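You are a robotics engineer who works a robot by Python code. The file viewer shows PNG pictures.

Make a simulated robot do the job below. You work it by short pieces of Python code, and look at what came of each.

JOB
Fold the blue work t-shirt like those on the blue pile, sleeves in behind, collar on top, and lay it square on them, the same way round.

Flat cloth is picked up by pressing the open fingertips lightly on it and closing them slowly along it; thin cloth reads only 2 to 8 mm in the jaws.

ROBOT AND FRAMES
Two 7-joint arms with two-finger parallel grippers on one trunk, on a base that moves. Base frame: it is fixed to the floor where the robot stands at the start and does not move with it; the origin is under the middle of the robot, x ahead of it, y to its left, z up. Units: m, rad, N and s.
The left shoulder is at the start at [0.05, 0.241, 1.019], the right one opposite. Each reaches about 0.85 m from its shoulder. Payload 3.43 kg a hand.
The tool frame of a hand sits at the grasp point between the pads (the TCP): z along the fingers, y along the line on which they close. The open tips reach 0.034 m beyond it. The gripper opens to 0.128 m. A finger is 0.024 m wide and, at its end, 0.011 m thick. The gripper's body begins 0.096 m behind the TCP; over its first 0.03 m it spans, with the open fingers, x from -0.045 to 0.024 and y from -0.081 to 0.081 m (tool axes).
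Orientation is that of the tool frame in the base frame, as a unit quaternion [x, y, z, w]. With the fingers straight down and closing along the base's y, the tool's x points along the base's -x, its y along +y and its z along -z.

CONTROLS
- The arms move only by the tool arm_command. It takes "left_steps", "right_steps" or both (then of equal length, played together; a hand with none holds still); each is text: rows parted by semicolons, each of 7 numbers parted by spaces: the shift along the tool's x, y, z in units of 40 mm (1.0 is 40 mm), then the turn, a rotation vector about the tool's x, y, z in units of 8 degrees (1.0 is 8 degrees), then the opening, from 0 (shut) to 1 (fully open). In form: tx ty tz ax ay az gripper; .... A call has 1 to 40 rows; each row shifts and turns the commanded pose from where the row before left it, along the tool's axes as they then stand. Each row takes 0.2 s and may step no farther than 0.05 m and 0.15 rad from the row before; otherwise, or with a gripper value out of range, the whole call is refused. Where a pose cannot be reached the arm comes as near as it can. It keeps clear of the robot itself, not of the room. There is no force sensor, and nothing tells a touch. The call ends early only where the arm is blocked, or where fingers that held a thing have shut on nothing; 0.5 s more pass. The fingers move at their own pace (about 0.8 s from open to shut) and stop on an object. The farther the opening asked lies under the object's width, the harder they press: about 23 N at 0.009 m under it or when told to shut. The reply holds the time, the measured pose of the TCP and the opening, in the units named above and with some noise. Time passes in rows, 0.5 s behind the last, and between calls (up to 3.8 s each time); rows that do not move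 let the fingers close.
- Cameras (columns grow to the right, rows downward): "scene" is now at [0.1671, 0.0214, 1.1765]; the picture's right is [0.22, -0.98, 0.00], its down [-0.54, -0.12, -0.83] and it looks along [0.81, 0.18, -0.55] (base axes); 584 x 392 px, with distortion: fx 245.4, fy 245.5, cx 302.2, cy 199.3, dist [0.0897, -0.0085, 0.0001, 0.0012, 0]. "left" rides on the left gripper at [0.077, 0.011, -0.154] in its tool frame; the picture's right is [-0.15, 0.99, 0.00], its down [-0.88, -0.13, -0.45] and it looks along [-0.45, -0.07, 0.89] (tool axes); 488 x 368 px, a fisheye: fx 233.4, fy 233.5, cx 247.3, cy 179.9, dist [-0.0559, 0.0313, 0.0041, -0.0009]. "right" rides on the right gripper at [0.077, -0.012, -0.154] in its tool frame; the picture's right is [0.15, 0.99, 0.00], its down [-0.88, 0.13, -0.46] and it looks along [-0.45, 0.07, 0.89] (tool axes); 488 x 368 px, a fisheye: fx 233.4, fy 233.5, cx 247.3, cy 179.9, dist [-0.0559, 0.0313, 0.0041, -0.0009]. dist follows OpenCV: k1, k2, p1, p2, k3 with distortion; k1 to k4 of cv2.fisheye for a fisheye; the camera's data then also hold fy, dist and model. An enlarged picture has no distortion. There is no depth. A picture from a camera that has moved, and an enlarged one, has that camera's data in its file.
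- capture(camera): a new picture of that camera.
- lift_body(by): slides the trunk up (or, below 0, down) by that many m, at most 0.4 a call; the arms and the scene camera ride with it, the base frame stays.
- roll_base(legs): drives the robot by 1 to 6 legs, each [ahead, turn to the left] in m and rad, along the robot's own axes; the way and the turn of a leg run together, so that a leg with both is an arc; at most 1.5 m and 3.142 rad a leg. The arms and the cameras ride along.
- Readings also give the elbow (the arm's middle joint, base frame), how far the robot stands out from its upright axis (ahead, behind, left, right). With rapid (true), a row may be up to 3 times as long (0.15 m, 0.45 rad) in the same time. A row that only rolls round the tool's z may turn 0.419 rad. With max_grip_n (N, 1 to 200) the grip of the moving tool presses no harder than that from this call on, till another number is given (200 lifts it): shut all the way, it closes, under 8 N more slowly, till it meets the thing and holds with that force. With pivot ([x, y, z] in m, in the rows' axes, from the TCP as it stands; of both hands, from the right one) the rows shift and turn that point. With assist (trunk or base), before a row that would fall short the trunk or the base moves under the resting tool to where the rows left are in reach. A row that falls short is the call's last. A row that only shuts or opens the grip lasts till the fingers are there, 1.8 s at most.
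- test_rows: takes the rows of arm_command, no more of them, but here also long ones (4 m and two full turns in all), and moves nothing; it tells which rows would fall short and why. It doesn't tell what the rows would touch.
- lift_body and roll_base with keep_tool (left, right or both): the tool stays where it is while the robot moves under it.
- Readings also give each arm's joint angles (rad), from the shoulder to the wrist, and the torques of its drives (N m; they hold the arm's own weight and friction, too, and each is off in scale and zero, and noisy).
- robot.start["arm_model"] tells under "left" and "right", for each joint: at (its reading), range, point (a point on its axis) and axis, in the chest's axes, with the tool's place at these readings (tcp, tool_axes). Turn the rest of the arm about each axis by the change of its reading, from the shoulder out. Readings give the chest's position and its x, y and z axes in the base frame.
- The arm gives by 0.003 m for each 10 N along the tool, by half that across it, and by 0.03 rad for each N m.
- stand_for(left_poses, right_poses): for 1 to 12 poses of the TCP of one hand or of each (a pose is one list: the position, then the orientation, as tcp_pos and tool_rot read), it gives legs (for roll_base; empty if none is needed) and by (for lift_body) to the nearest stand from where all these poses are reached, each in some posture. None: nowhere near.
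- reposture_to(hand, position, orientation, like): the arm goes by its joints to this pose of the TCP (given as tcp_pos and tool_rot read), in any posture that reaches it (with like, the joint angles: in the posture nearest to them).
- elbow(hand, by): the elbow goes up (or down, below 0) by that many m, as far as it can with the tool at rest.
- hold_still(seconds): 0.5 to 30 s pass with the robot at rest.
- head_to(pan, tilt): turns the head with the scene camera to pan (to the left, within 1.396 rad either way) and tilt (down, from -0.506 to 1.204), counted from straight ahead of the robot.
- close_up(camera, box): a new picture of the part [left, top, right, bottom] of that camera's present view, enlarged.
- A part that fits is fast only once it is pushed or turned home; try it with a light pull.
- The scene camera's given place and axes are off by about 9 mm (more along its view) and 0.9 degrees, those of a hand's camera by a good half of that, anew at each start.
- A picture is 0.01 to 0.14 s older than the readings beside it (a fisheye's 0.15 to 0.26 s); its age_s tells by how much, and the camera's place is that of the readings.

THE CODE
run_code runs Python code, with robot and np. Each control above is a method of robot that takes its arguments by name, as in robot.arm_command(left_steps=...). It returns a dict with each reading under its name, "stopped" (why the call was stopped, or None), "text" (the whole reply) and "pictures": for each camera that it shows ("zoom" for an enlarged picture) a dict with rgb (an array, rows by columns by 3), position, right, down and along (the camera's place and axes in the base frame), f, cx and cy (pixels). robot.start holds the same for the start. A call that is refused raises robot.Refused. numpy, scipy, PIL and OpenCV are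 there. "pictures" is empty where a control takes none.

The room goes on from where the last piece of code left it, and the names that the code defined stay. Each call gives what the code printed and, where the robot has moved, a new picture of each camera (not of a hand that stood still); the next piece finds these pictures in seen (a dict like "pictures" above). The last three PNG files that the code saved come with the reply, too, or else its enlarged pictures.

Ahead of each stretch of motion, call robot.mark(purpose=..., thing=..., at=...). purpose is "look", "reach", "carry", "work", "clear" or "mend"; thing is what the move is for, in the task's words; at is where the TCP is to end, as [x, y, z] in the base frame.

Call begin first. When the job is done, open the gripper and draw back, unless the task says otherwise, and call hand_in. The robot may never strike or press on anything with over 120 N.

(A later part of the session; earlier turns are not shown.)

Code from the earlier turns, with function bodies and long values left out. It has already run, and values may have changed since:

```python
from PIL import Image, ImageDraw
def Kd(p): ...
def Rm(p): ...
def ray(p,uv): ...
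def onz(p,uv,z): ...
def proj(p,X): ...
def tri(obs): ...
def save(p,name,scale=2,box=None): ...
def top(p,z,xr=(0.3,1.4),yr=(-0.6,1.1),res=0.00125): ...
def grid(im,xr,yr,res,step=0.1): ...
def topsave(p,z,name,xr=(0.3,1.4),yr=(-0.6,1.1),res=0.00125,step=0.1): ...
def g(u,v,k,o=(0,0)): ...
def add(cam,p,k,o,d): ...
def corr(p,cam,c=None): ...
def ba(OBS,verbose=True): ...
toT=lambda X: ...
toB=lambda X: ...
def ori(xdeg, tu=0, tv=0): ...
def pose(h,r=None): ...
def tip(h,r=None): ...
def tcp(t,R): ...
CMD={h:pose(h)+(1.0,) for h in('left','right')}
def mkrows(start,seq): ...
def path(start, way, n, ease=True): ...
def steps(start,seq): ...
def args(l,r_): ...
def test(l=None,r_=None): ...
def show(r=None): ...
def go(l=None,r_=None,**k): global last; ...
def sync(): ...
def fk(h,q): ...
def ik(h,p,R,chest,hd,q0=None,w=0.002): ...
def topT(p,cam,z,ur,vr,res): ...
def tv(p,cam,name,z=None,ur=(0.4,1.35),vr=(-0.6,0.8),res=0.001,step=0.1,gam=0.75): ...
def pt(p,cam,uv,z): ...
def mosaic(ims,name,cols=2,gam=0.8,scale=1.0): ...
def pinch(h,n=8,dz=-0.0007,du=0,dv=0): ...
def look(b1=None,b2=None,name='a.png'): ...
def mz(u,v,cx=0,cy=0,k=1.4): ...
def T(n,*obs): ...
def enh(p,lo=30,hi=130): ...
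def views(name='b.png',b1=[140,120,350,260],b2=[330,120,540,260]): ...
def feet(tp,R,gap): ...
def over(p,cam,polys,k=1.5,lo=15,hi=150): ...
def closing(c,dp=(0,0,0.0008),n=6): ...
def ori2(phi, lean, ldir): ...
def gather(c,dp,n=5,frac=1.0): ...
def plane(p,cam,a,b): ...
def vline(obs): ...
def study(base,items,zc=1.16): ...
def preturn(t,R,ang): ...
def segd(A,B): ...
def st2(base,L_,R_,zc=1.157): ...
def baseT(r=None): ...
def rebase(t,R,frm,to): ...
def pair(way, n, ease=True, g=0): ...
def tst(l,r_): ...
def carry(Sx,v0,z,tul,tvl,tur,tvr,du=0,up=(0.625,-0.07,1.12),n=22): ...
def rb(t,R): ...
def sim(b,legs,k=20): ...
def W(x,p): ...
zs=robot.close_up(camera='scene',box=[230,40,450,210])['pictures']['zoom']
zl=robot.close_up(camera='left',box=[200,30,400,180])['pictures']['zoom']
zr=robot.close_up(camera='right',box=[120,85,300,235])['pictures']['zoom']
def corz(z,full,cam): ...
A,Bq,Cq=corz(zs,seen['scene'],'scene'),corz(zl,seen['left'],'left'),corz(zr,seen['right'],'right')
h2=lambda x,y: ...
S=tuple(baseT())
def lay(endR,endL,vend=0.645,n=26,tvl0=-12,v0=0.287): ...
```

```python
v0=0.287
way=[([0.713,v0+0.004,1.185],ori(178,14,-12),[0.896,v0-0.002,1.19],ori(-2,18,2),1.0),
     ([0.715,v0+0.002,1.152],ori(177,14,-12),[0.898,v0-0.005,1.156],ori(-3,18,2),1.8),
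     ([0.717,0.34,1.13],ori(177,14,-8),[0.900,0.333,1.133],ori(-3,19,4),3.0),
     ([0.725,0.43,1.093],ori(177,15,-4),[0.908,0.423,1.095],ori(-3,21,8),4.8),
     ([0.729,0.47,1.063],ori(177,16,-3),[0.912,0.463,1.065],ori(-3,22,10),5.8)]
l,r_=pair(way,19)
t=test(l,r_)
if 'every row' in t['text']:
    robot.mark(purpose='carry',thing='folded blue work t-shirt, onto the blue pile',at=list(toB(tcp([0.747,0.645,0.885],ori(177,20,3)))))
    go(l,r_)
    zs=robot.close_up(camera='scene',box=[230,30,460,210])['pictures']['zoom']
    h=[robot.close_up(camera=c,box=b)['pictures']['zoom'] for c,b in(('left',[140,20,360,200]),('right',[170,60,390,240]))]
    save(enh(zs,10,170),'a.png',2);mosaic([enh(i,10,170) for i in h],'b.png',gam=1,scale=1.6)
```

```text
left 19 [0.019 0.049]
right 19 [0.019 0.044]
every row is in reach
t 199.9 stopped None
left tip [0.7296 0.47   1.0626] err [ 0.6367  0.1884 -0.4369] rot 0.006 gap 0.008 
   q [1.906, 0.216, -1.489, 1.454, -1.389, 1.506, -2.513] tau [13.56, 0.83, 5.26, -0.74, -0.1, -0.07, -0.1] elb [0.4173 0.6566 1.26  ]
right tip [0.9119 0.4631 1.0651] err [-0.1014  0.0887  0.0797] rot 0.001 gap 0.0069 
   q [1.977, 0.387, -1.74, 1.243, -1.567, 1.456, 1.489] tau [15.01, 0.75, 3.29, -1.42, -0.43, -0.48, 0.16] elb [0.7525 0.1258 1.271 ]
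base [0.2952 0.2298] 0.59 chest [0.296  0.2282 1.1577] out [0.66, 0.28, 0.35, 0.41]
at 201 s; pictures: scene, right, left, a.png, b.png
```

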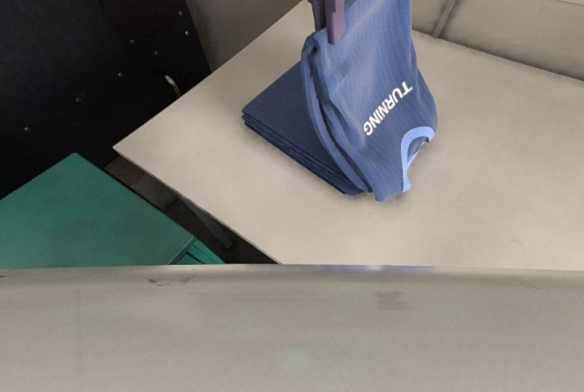

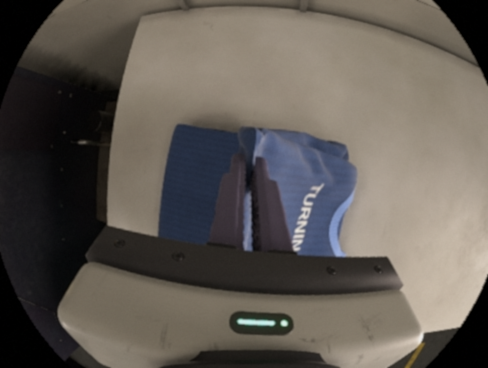

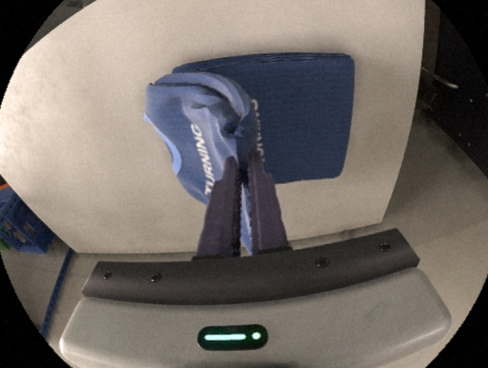

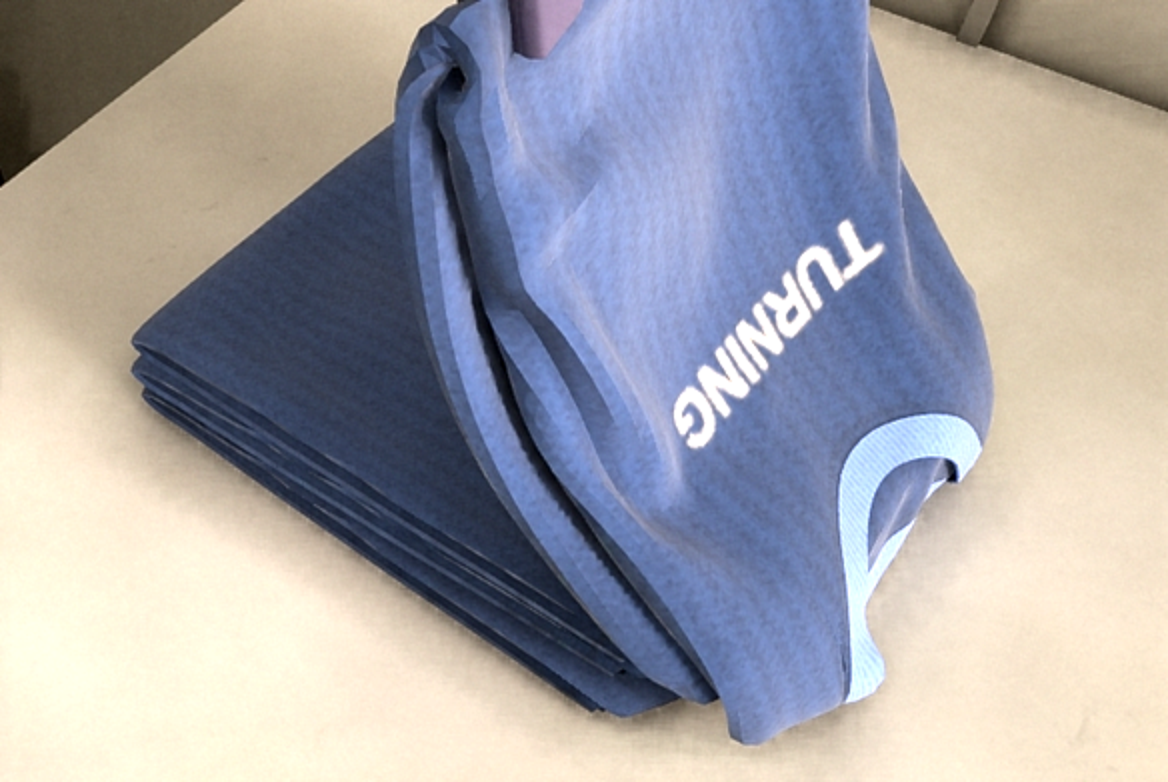

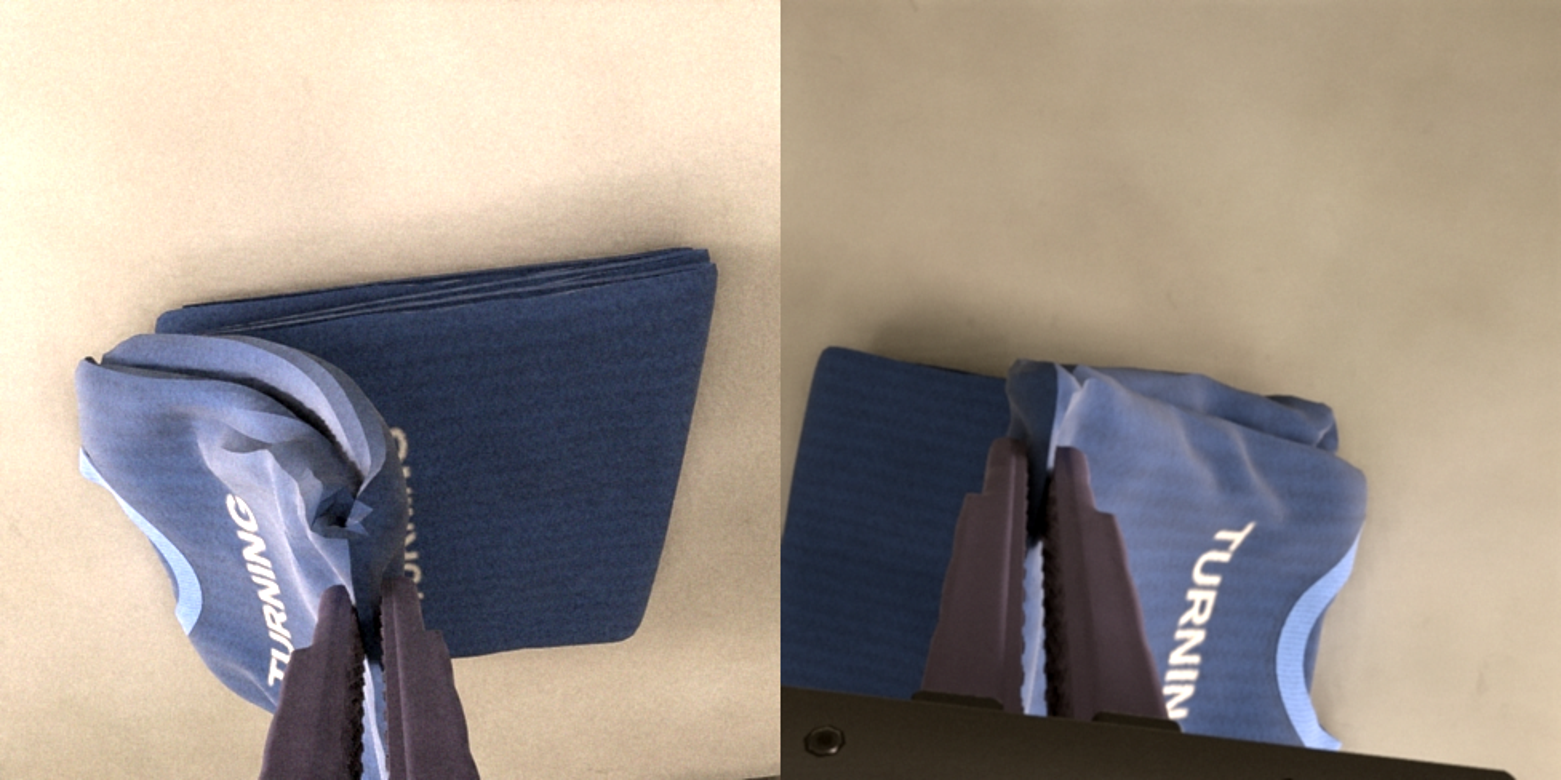

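```python
A=corz(zs,seen['scene'],'scene');Bq=corz(h[0],seen['left'],'left');Cq=corz(h[1],seen['right'],'right')
m=lambda x,y:(x/1.6-.2,y/1.6-.2);m2=lambda x,y:((x-781)/1.6-.2,y/1.6-.2)
T('T top end',(A,h2(882,244)),(Cq,m2(1254,523)))
T('G end',(A,h2(692,446)),(Bq,m(237,495)))
T('near shoulder',(A,h2(745,741)),(Bq,m(82,360)))
T('near collar tip',(A,h2(880,690)),(Bq,m(83,470)))
T('far collar top',(A,h2(978,445)),(Bq,m(187,632)),(Cq,m2(1357,545)))
T('far shoulder bend',(A,h2(985,330)),(Cq,m2(1365,475)))
for c in('scene','left','right'): tv(seen[c],c,'t_%s.png'%c,z=0.865,ur=(0.6,1.05),vr=(0.2,0.75),res=0.001,step=0.05)
mosaic([np.asarray(Image.open('t_%s.png'%c).convert('RGB')) for c in('scene','left','right')],'a.png',cols=3,gam=1)
z2=robot.close_up(camera='right',box=[270,105,380,215])['pictures']['zoom'];z3=robot.close_up(camera='scene',box=[350,100,470,210])['pictures']['zoom']
mosaic([enh(z2,10,170),enh(z3,10,170)],'b.png',gam=1,scale=1.5)
```

```text
T top end [0.8987 0.3627 0.9191] [0.0021 0.0021]
G end [0.7598 0.3855 0.8983] [0.0001 0.0001]
near shoulder [0.6872 0.3022 0.8287] [0.001 0.001]
near collar tip [0.7553 0.2609 0.8187] [0.0029 0.0029]
far collar top [0.8919 0.2819 0.8467] [0.0023 0.0035 0.0016]
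far shoulder bend [0.9319 0.3005 0.8767] [0.0058 0.0058]
at 201 s; pictures: t_right.png, a.png, b.png
```

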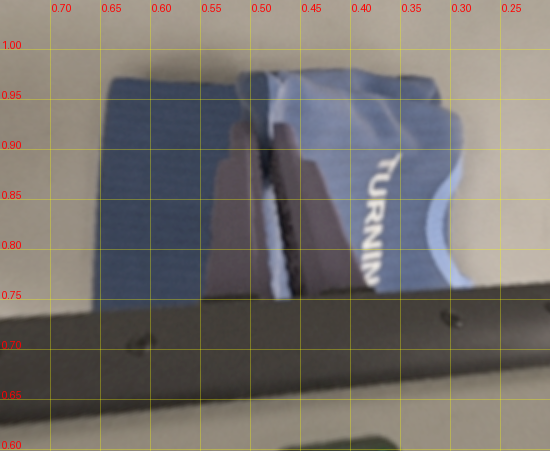

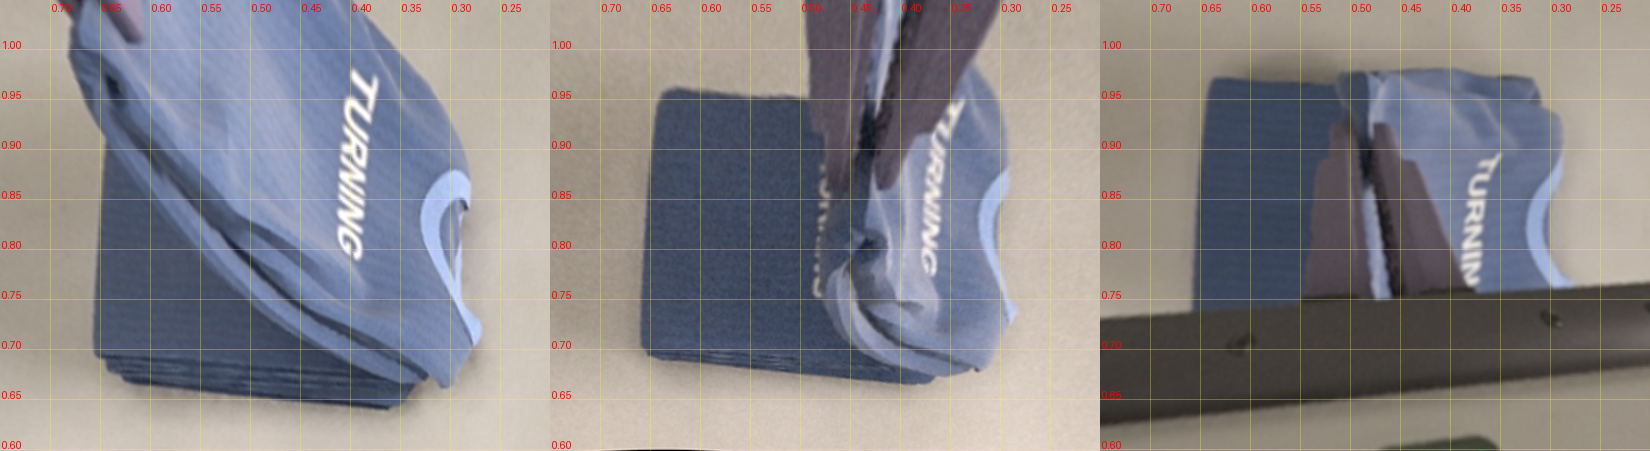

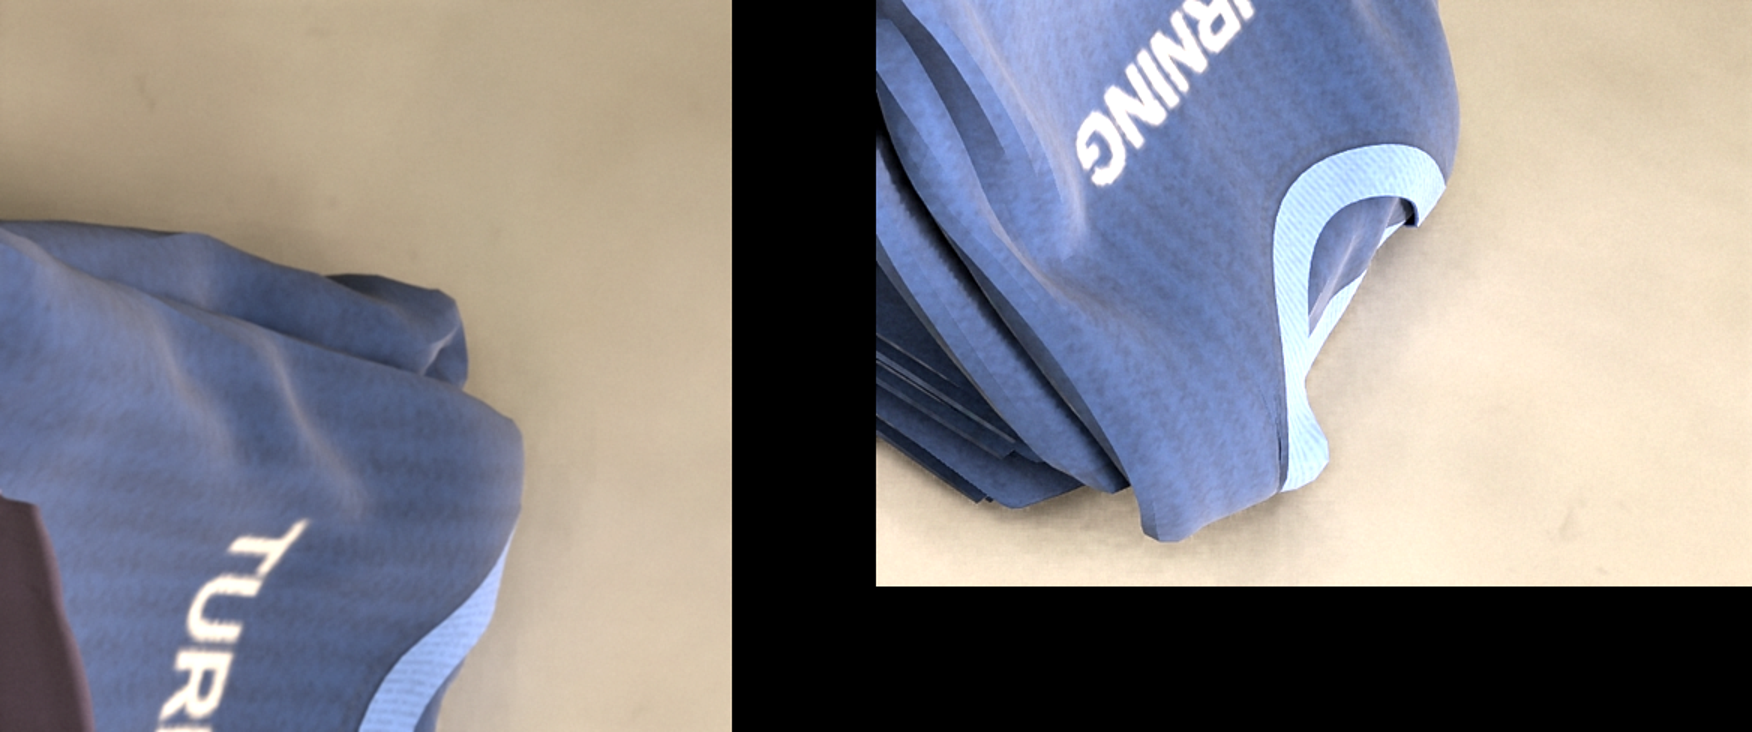

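```python
way=[([0.738,0.555,0.995],ori(177,17,-1),[0.921,0.549,0.996],ori(-3,25,14),1.0),
     ([0.746,0.622,0.905],ori(177,18,2),[0.929,0.616,0.905],ori(-3,27,17),2.0)]
l,r_=pair(way,14)
t=test(l,r_)
def snap(zc=0.875):
    zs=robot.close_up(camera='scene',box=[210,10,440,200])['pictures']['zoom']
    save(enh(zs,10,170),'b.png',2)
    P={c:robot.capture(camera=c)['pictures'][c] for c in('scene','left','right')};ims=[]
    for c in P:
        im=topT(P[c],c,zc,(0.6,1.05),(0.2,0.75),0.0008);im=enh(dict(rgb=im),10,180)
        G=grid(im,(0.6,1.05),(0.2,0.75),0.0008,0.05);d=ImageDraw.Draw(G)
        d.line([((0.75-v)/0.0008,(1.05-u)/0.0008) for u,v in[(0.681,0.353),(0.703,0.665),(0.972,0.645),(0.957,0.335),(0.681,0.353)]],fill=(255,0,0))
        ims.append(np.asarray(G.convert('RGB')))
    mosaic(ims,'a.png',cols=2,gam=1);return zs,P
if 'every row' in t['text']:
    go(l,r_);zs,P=snap()
```

```text
left 14 [0.018 0.009]
right 14 [0.019 0.014]
every row is in reach
t 204.1 stopped None
left tip [0.7457 0.6223 0.9049] err [-0.2486  0.3141 -0.1155] rot 0.001 gap 0.008 
   q [1.635, 0.442, -1.655, 1.438, -1.665, 1.248, -2.763] tau [14.64, 0.52, 5.31, 0.24, -0.22, -0.02, -0.02] elb [0.3779 0.7118 1.175 ]
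right tip [0.9288 0.6157 0.9062] err [-0.2146 -0.2227  1.1369] rot 0.002 gap 0.0069 
   q [1.614, -0.056, -1.817, 0.667, -1.768, 1.059, 1.484] tau [17.01, 0.74, 1.88, -1.02, -0.44, -0.69, 0.18] elb [0.7079 0.258  1.166 ]
base [0.2952 0.2298] 0.59 chest [0.296  0.2281 1.1577] out [0.76, 0.28, 0.42, 0.3]
at 204 s; pictures: scene, right, left, b.png, a.png
```

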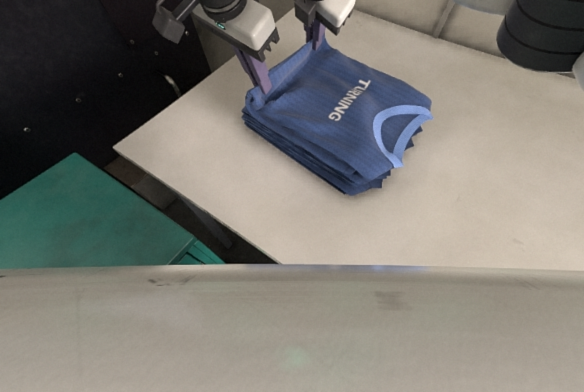

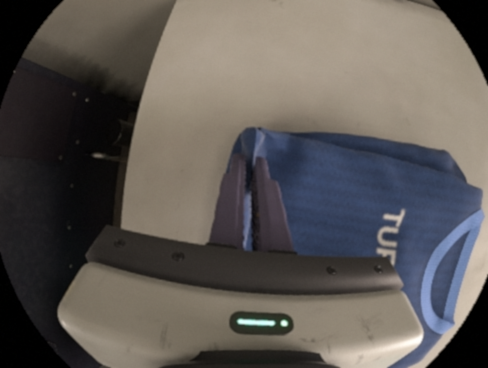

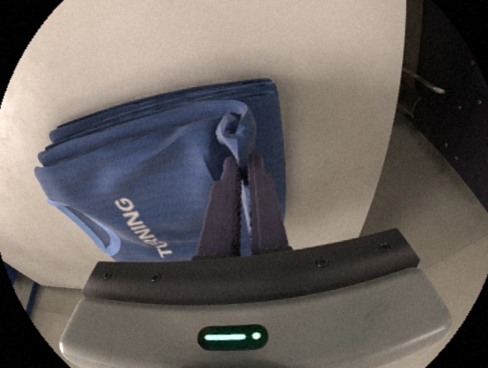

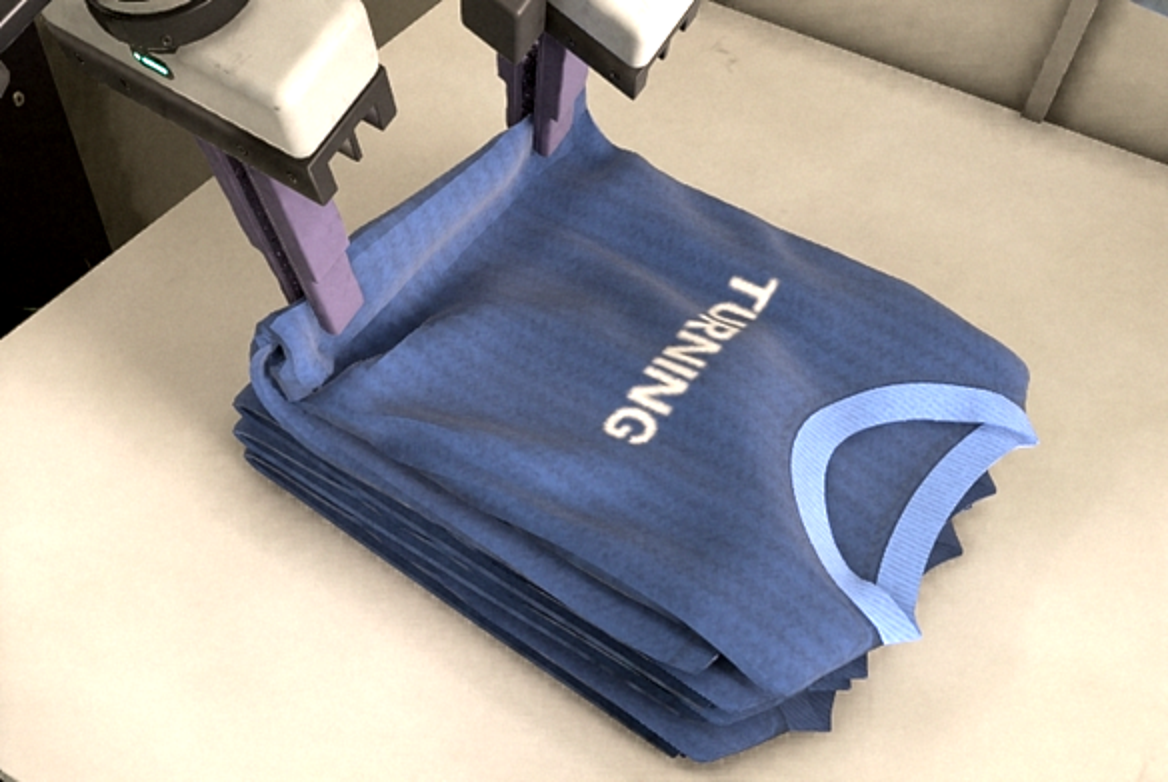

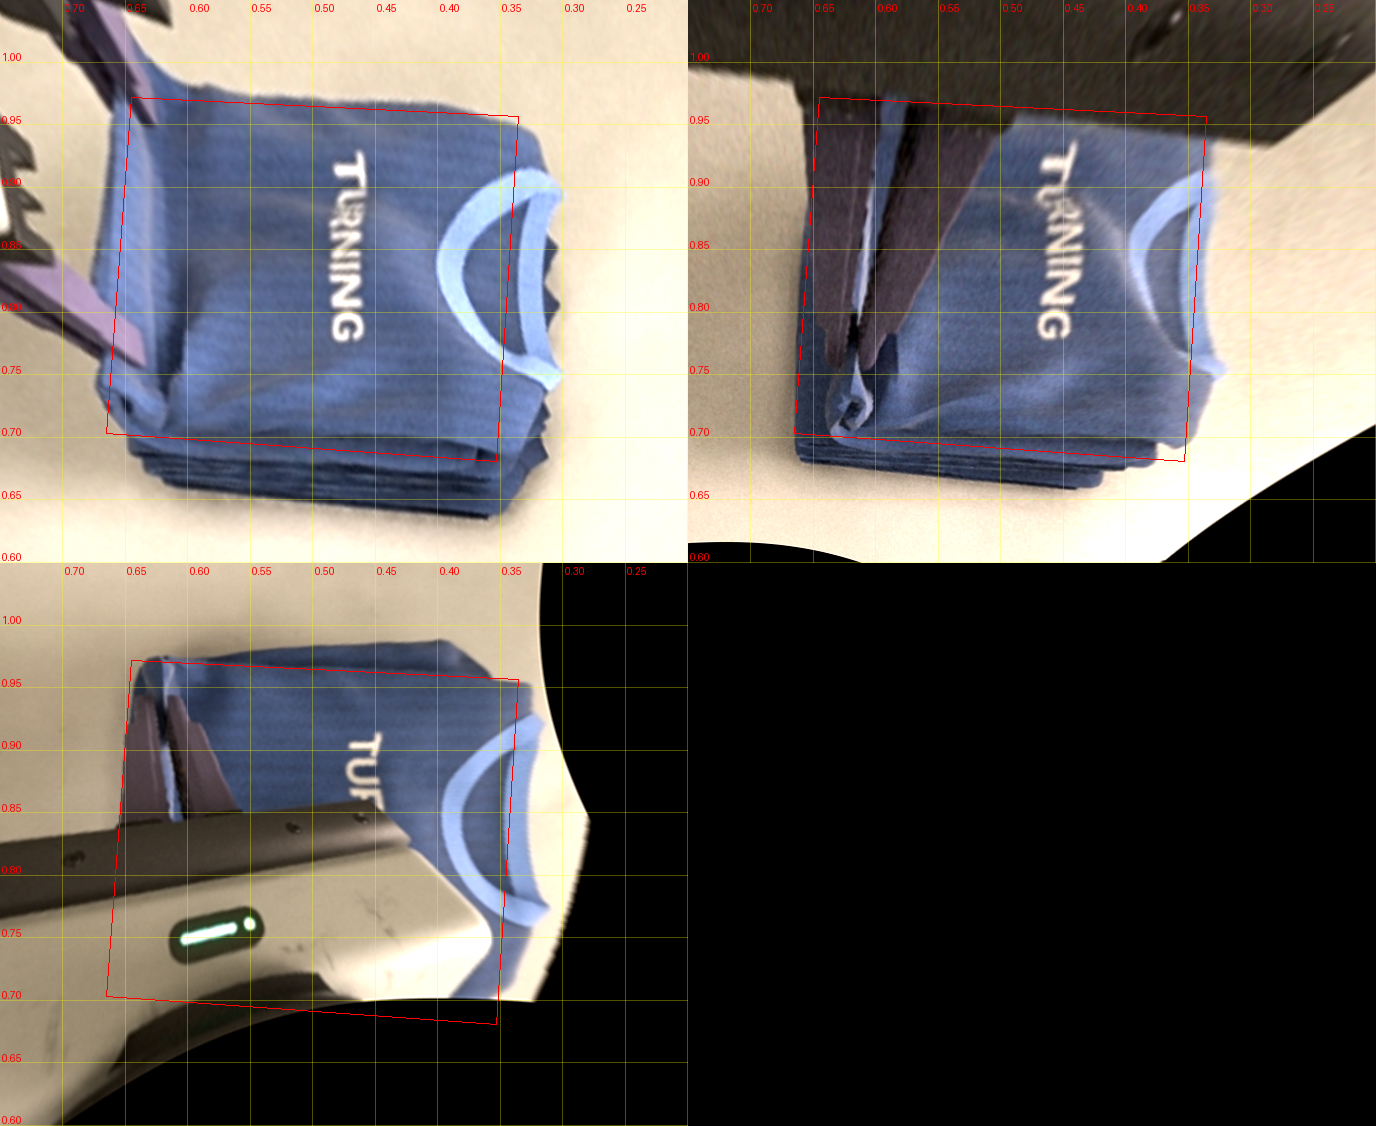

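```python
zl=robot.close_up(camera='left',box=[20,60,300,270])['pictures']['zoom'];zr=robot.close_up(camera='right',box=[230,100,488,350])['pictures']['zoom']
save(enh(zl,10,170),'a.png',2);save(enh(zr,10,170),'c.png',2)
```

```text
at 204 s; pictures: a.png, c.png
```

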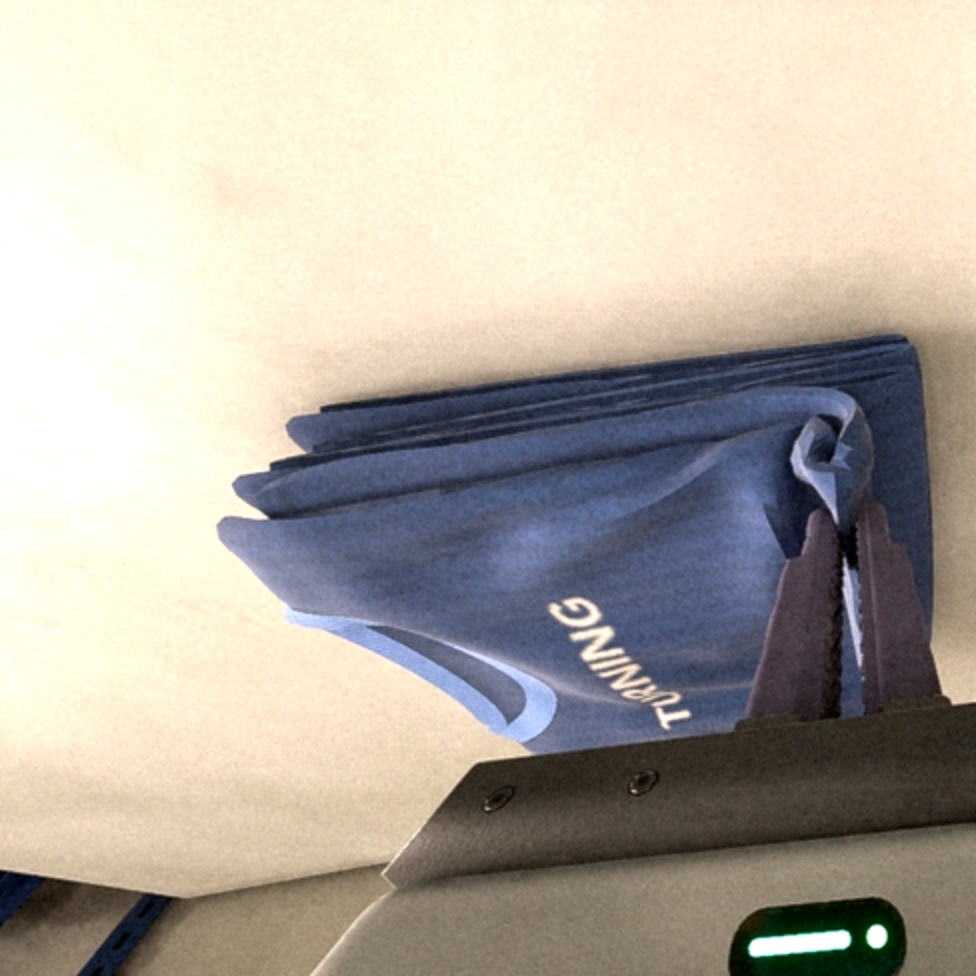

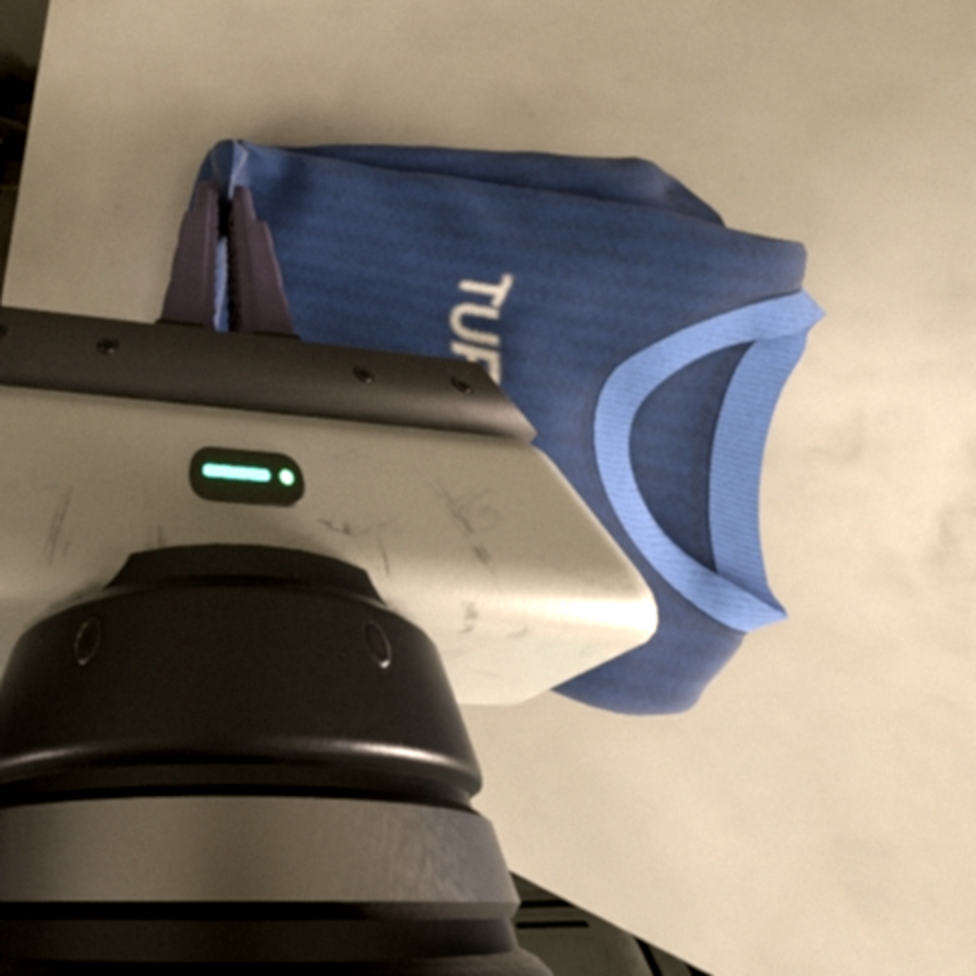

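```python
A=corz(zs,P['scene'],'scene');Bq=corz(zl,P['left'],'left');Cq=corz(zr,P['right'],'right')
T('T top end',(A,h2(776,282)),(Bq,h2(668,727)),(Cq,h2(511,276)))
T('G end',(A,h2(628,441)),(Bq,h2(567,599)))
T('near shoulder',(A,h2(778,695)),(Bq,h2(220,524)),(Cq,h2(688,710)))
T('near collar tip',(A,h2(920,637)),(Bq,h2(286,620)),(Cq,h2(788,616)))
T('far collar tip',(A,h2(1039,440)),(Cq,h2(824,314)))
T('far shoulder',(A,h2(1026,365)),(Cq,h2(804,245)))
T('collar bottom',(A,h2(800,435)),(Cq,h2(596,425)))
T('near hem corner',(A,h2(706,668)),(Bq,h2(236,484)))
def onz(q,uv,z):
    o=np.array(q['position']);d=np.array(q['along'])+(uv[0]-q['cx'])/q['f']*np.array(q['right'])+(uv[1]-q['cy'])/q['f']*np.array(q['down'])
    return toT(o+d*(z-o[2])/d[2])
for z in(0.85,0.865):
    print(z,[np.round(onz(Cq,h2(*p),z)[:2],3).tolist() for p in[(300,146),(400,146),(520,152),(640,158),(720,220)]])
print(toT(Cq['position']))
```

```text
T top end [0.9134 0.4548 0.8872] [0.0022 0.0012 0.0028]
G end [0.7743 0.4652 0.8804] [0.0005 0.0005]
near shoulder [0.7003 0.3343 0.8623] [0.0055 0.0002 0.0056]
near collar tip [0.7643 0.297  0.8614] [0.0021 0.0009 0.0019]
far collar tip [0.9206 0.297  0.8566] [0.0013 0.0013]
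far shoulder [0.953  0.3224 0.8696] [0.0017 0.0017]
collar bottom [0.839  0.3968 0.8709] [0.0038 0.0038]
near hem corner [0.6833 0.3711 0.8698] [0.002 0.002]
0.85 [[0.982, 0.577], [0.989, 0.51], [0.993, 0.44], [0.996, 0.378], [0.965, 0.337]]
0.865 [[0.978, 0.576], [0.985, 0.513], [0.988, 0.447], [0.992, 0.389], [0.962, 0.35]]
[0.9181 0.5631 1.1127]
at 204 s; pictures: none, as the robot has not moved
```

```python
EL=ori(175,18,3);ER=ori(-5,27,16)
way=[([0.743,0.638,0.893],ori(176,18,2.5),[0.9255,0.621,0.895],ori(-4,27,16.5),1.0),
     ([0.741,0.645,0.878],EL,[0.9235,0.625,0.881],ER,2.0)]
l,r_=pair(way,7)
t=test(l,r_)
if 'every row' in t['text']:
    go(l,r_);zs,P=snap()
```

```text
left 7 [0.007 0.009]
right 7 [0.005 0.009]
every row is in reach
t 205.7 stopped None
left tip [0.7411 0.6451 0.8798] err [-0.0221  0.2286  1.8099] rot 0.008 gap 0.0082 
   q [1.595, 0.473, -1.679, 1.424, -1.7, 1.203, -2.827] tau [13.14, 0.32, 3.7, 0.1, -0.2, 0.35, -0.1] elb [0.3702 0.7173 1.163 ]
right tip [0.9224 0.6257 0.8836] err [-1.0552  0.3841  2.4745] rot 0.01 gap 0.0069 
   q [1.562, -0.126, -1.822, 0.559, -1.772, 1.035, 1.487] tau [15.21, 1.73, 1.0, -0.58, -0.28, -0.25, 0.21] elb [0.693  0.2742 1.15  ]
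base [0.2953 0.2298] 0.59 chest [0.2955 0.2279 1.1578] out [0.76, 0.28, 0.43, 0.3]
at 208 s; pictures: scene, right, left, b.png, a.png
```

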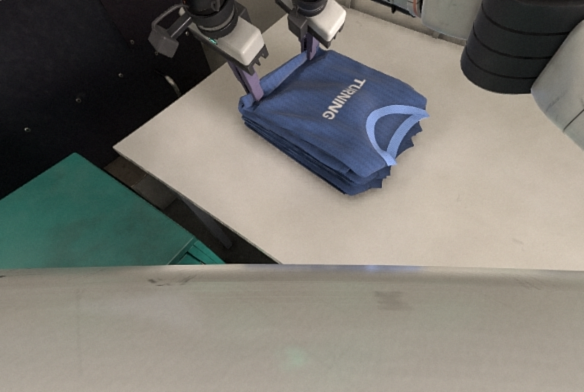

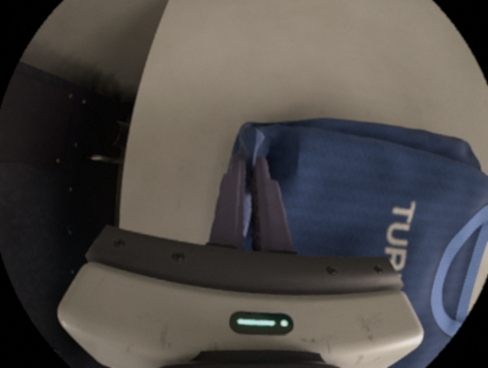

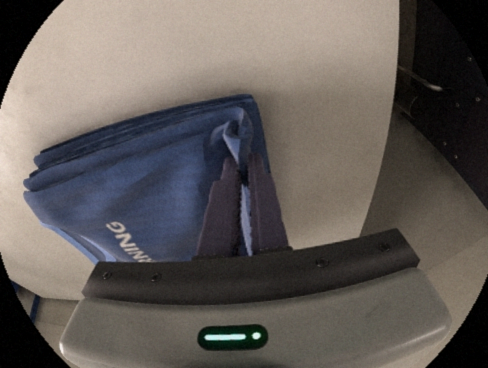

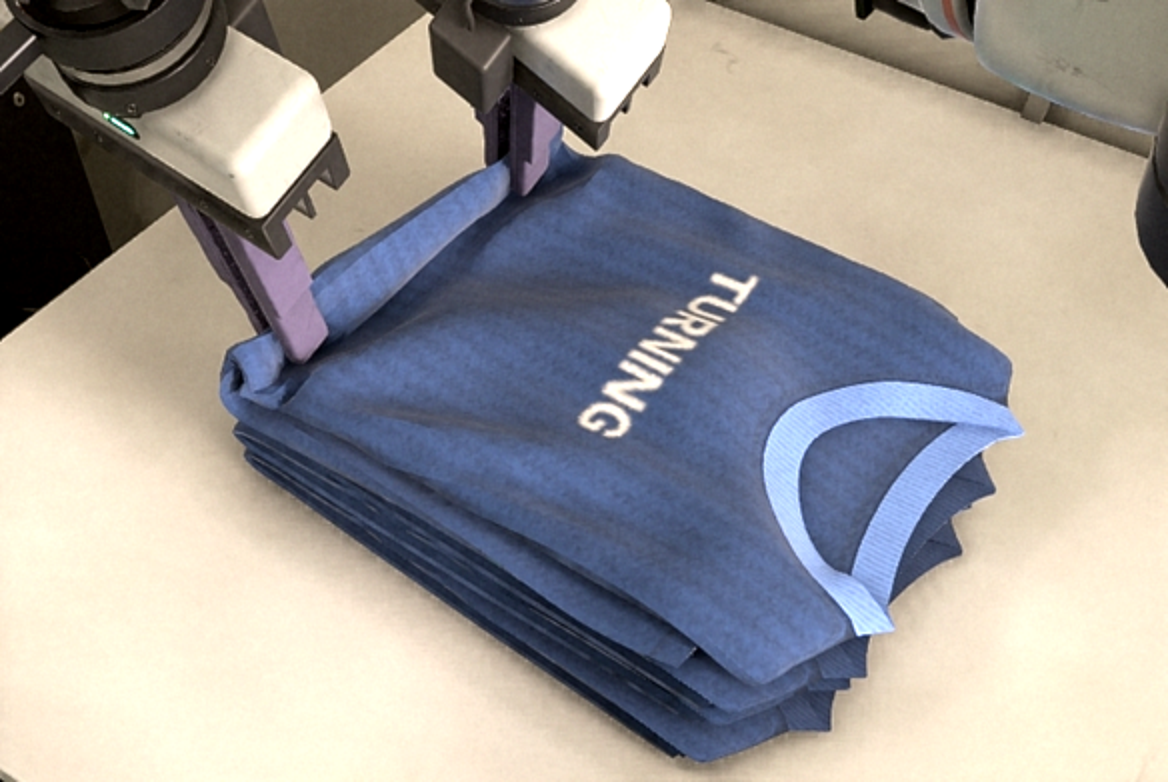

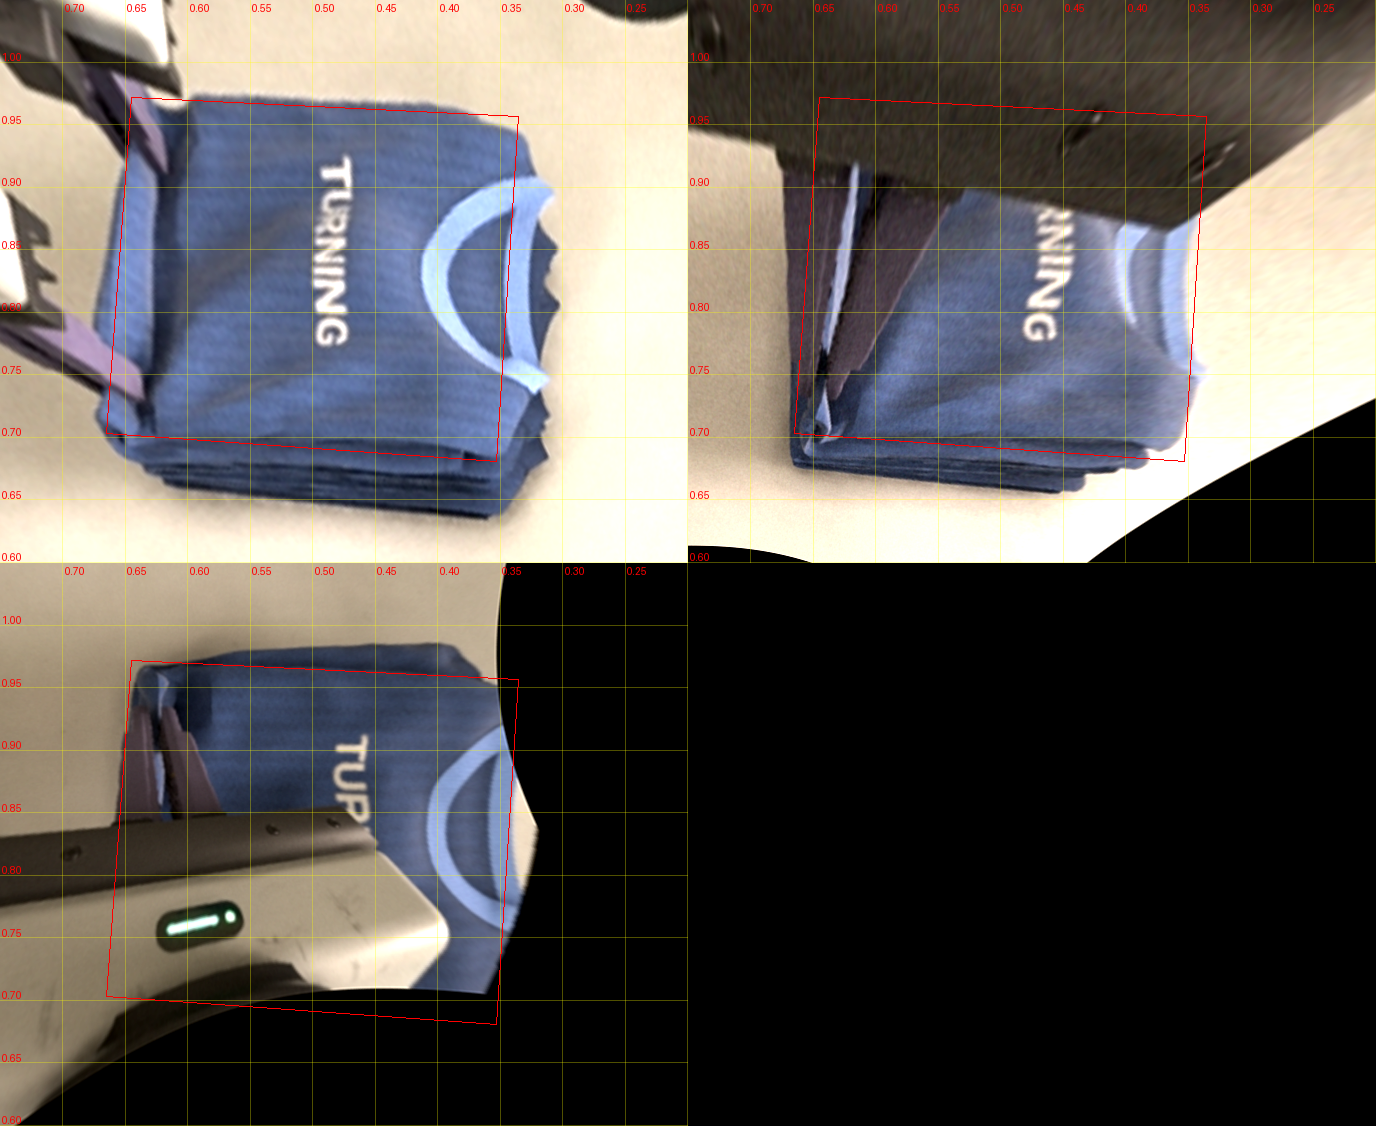

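```python
ER2=ori(-5,30,20)
l=path(CMD['left'],[([0.742,0.662,0.889],ori(175,18,5),0.30)],6,ease=False)
r_=path(CMD['right'],[([0.9245,0.641,0.897],ER2,0.30)],6,ease=False)
t=test(l,r_)
if 'every row' in t['text']:
    robot.mark(purpose='clear',thing='blue work t-shirt on the blue pile: let go',at=list(toB(l[-1][0])))
    go(l,r_)
    views('c.png',b1=[215,30,445,200],b2=[225,35,345,130]);
```

```text
left 6 [0.003 0.006]
right 6 [0.003 0.015]
every row is in reach
t 213.7 stopped None
left tip [0.7419 0.6625 0.8888] err [ 0.0431  0.6081 -0.1087] rot 0.005 gap 0.0389 
   q [1.616, 0.475, -1.682, 1.4, -1.705, 1.225, -2.859] tau [15.0, -0.23, 5.18, 0.15, -0.25, -0.18, -0.02] elb [0.3702 0.7173 1.168 ]
right tip [0.9245 0.6411 0.8986] err [0.0445 0.0713 1.6128] rot 0.002 gap 0.0384 
   q [1.585, -0.11, -1.841, 0.625, -1.824, 0.981, 1.574] tau [16.56, -0.06, 2.0, -1.08, -0.24, -0.35, 0.07] elb [0.6962 0.2711 1.156 ]
base [0.2953 0.2297] 0.59 chest [0.2961 0.2281 1.1577] out [0.77, 0.28, 0.43, 0.3]
at 214 s; pictures: scene, right, left, c.png
```

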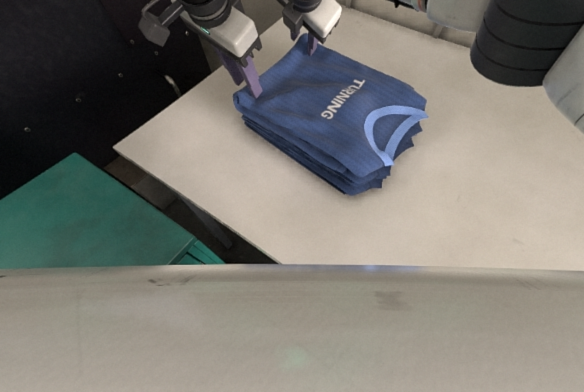

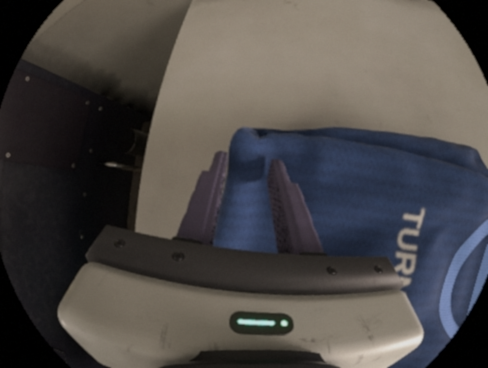

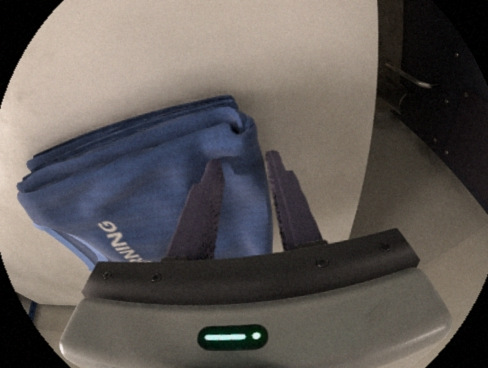

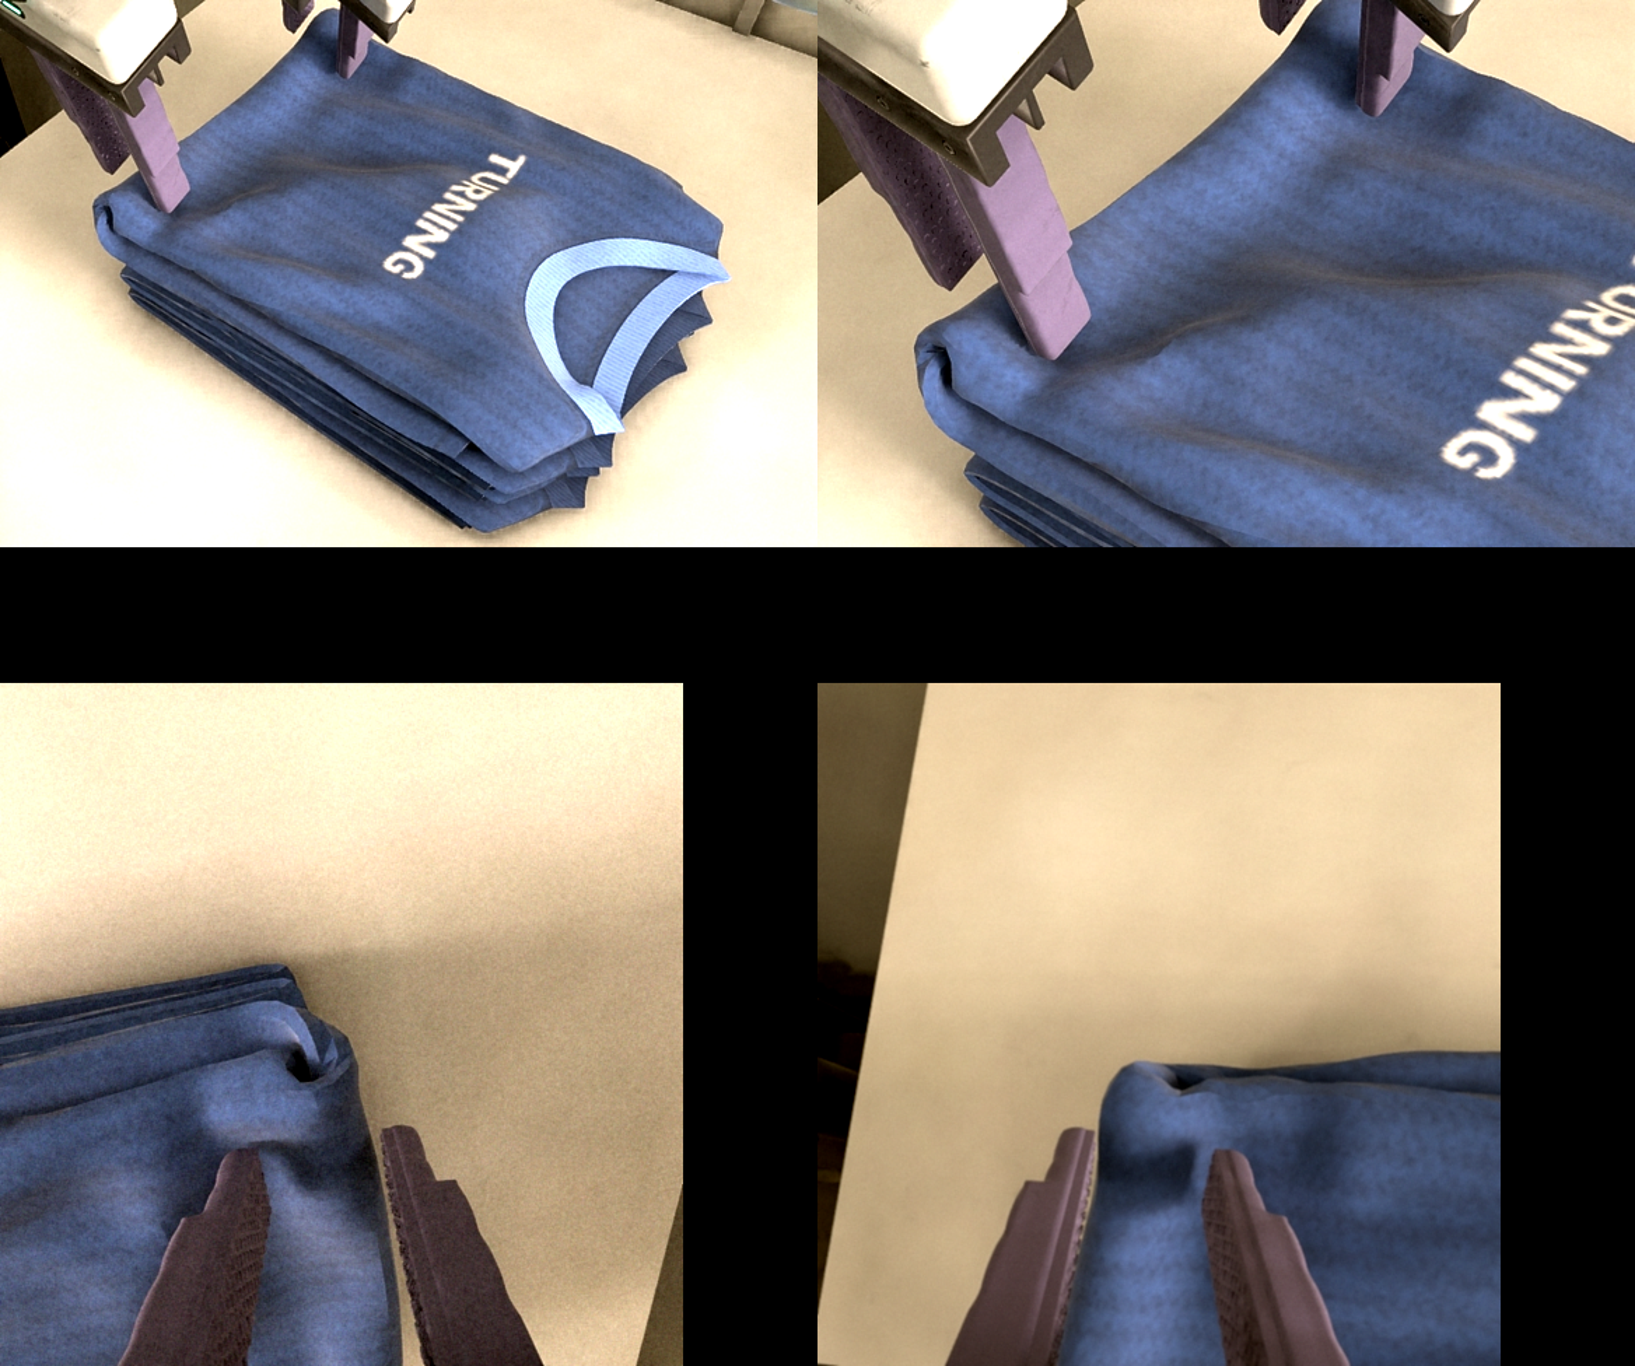

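```python
P={c:robot.capture(camera=c)['pictures'][c] for c in('scene','left','right')}
zs=robot.close_up(camera='scene',box=[222,20,352,130])['pictures']['zoom']
zl=robot.close_up(camera='left',box=[190,80,310,200])['pictures']['zoom'];zr=robot.close_up(camera='right',box=[190,100,310,220])['pictures']['zoom']
A=corz(zs,P['scene'],'scene');Bq=corz(zl,P['left'],'left');Cq=corz(zr,P['right'],'right')
def draw(q,polys,k=2):
    im=Image.fromarray(enh(q,10,170));im=im.resize((im.width*k,im.height*k),Image.BICUBIC);d=ImageDraw.Draw(im)
    for Pp,col in polys:
        uv=(proj(q,toB(np.array(Pp)))+.5)*k;d.line([tuple(x) for x in uv],fill=col,width=1)
    return im
pile=lambda z:[(0.681,0.353,z),(0.703,0.665,z),(0.972,0.645,z),(0.957,0.335,z),(0.681,0.353,z)]
def seg(Pp,n=10): return [np.array(a)+(np.array(b)-a)*t for a,b in zip(Pp[:-1],Pp[1:]) for t in np.linspace(0,1,n)]
pl=[(seg(pile(0.855)[:3]),(255,0,0)),(seg([(0.70,0.665,0.9),(0.972,0.645,0.9)]),(0,255,0))]
draw(A,pl).save('a.png');draw(Bq,[(seg([(0.695,0.58,0.855),(0.703,0.665,0.855),(0.78,0.659,0.855)]),(255,0,0))]).save('b.png');draw(Cq,[(seg([(0.89,0.651,0.855),(0.972,0.645,0.855),(0.968,0.56,0.855)]),(255,0,0))]).save('c.png')
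```

```text
at 214 s; pictures: a.png, b.png, c.png
```

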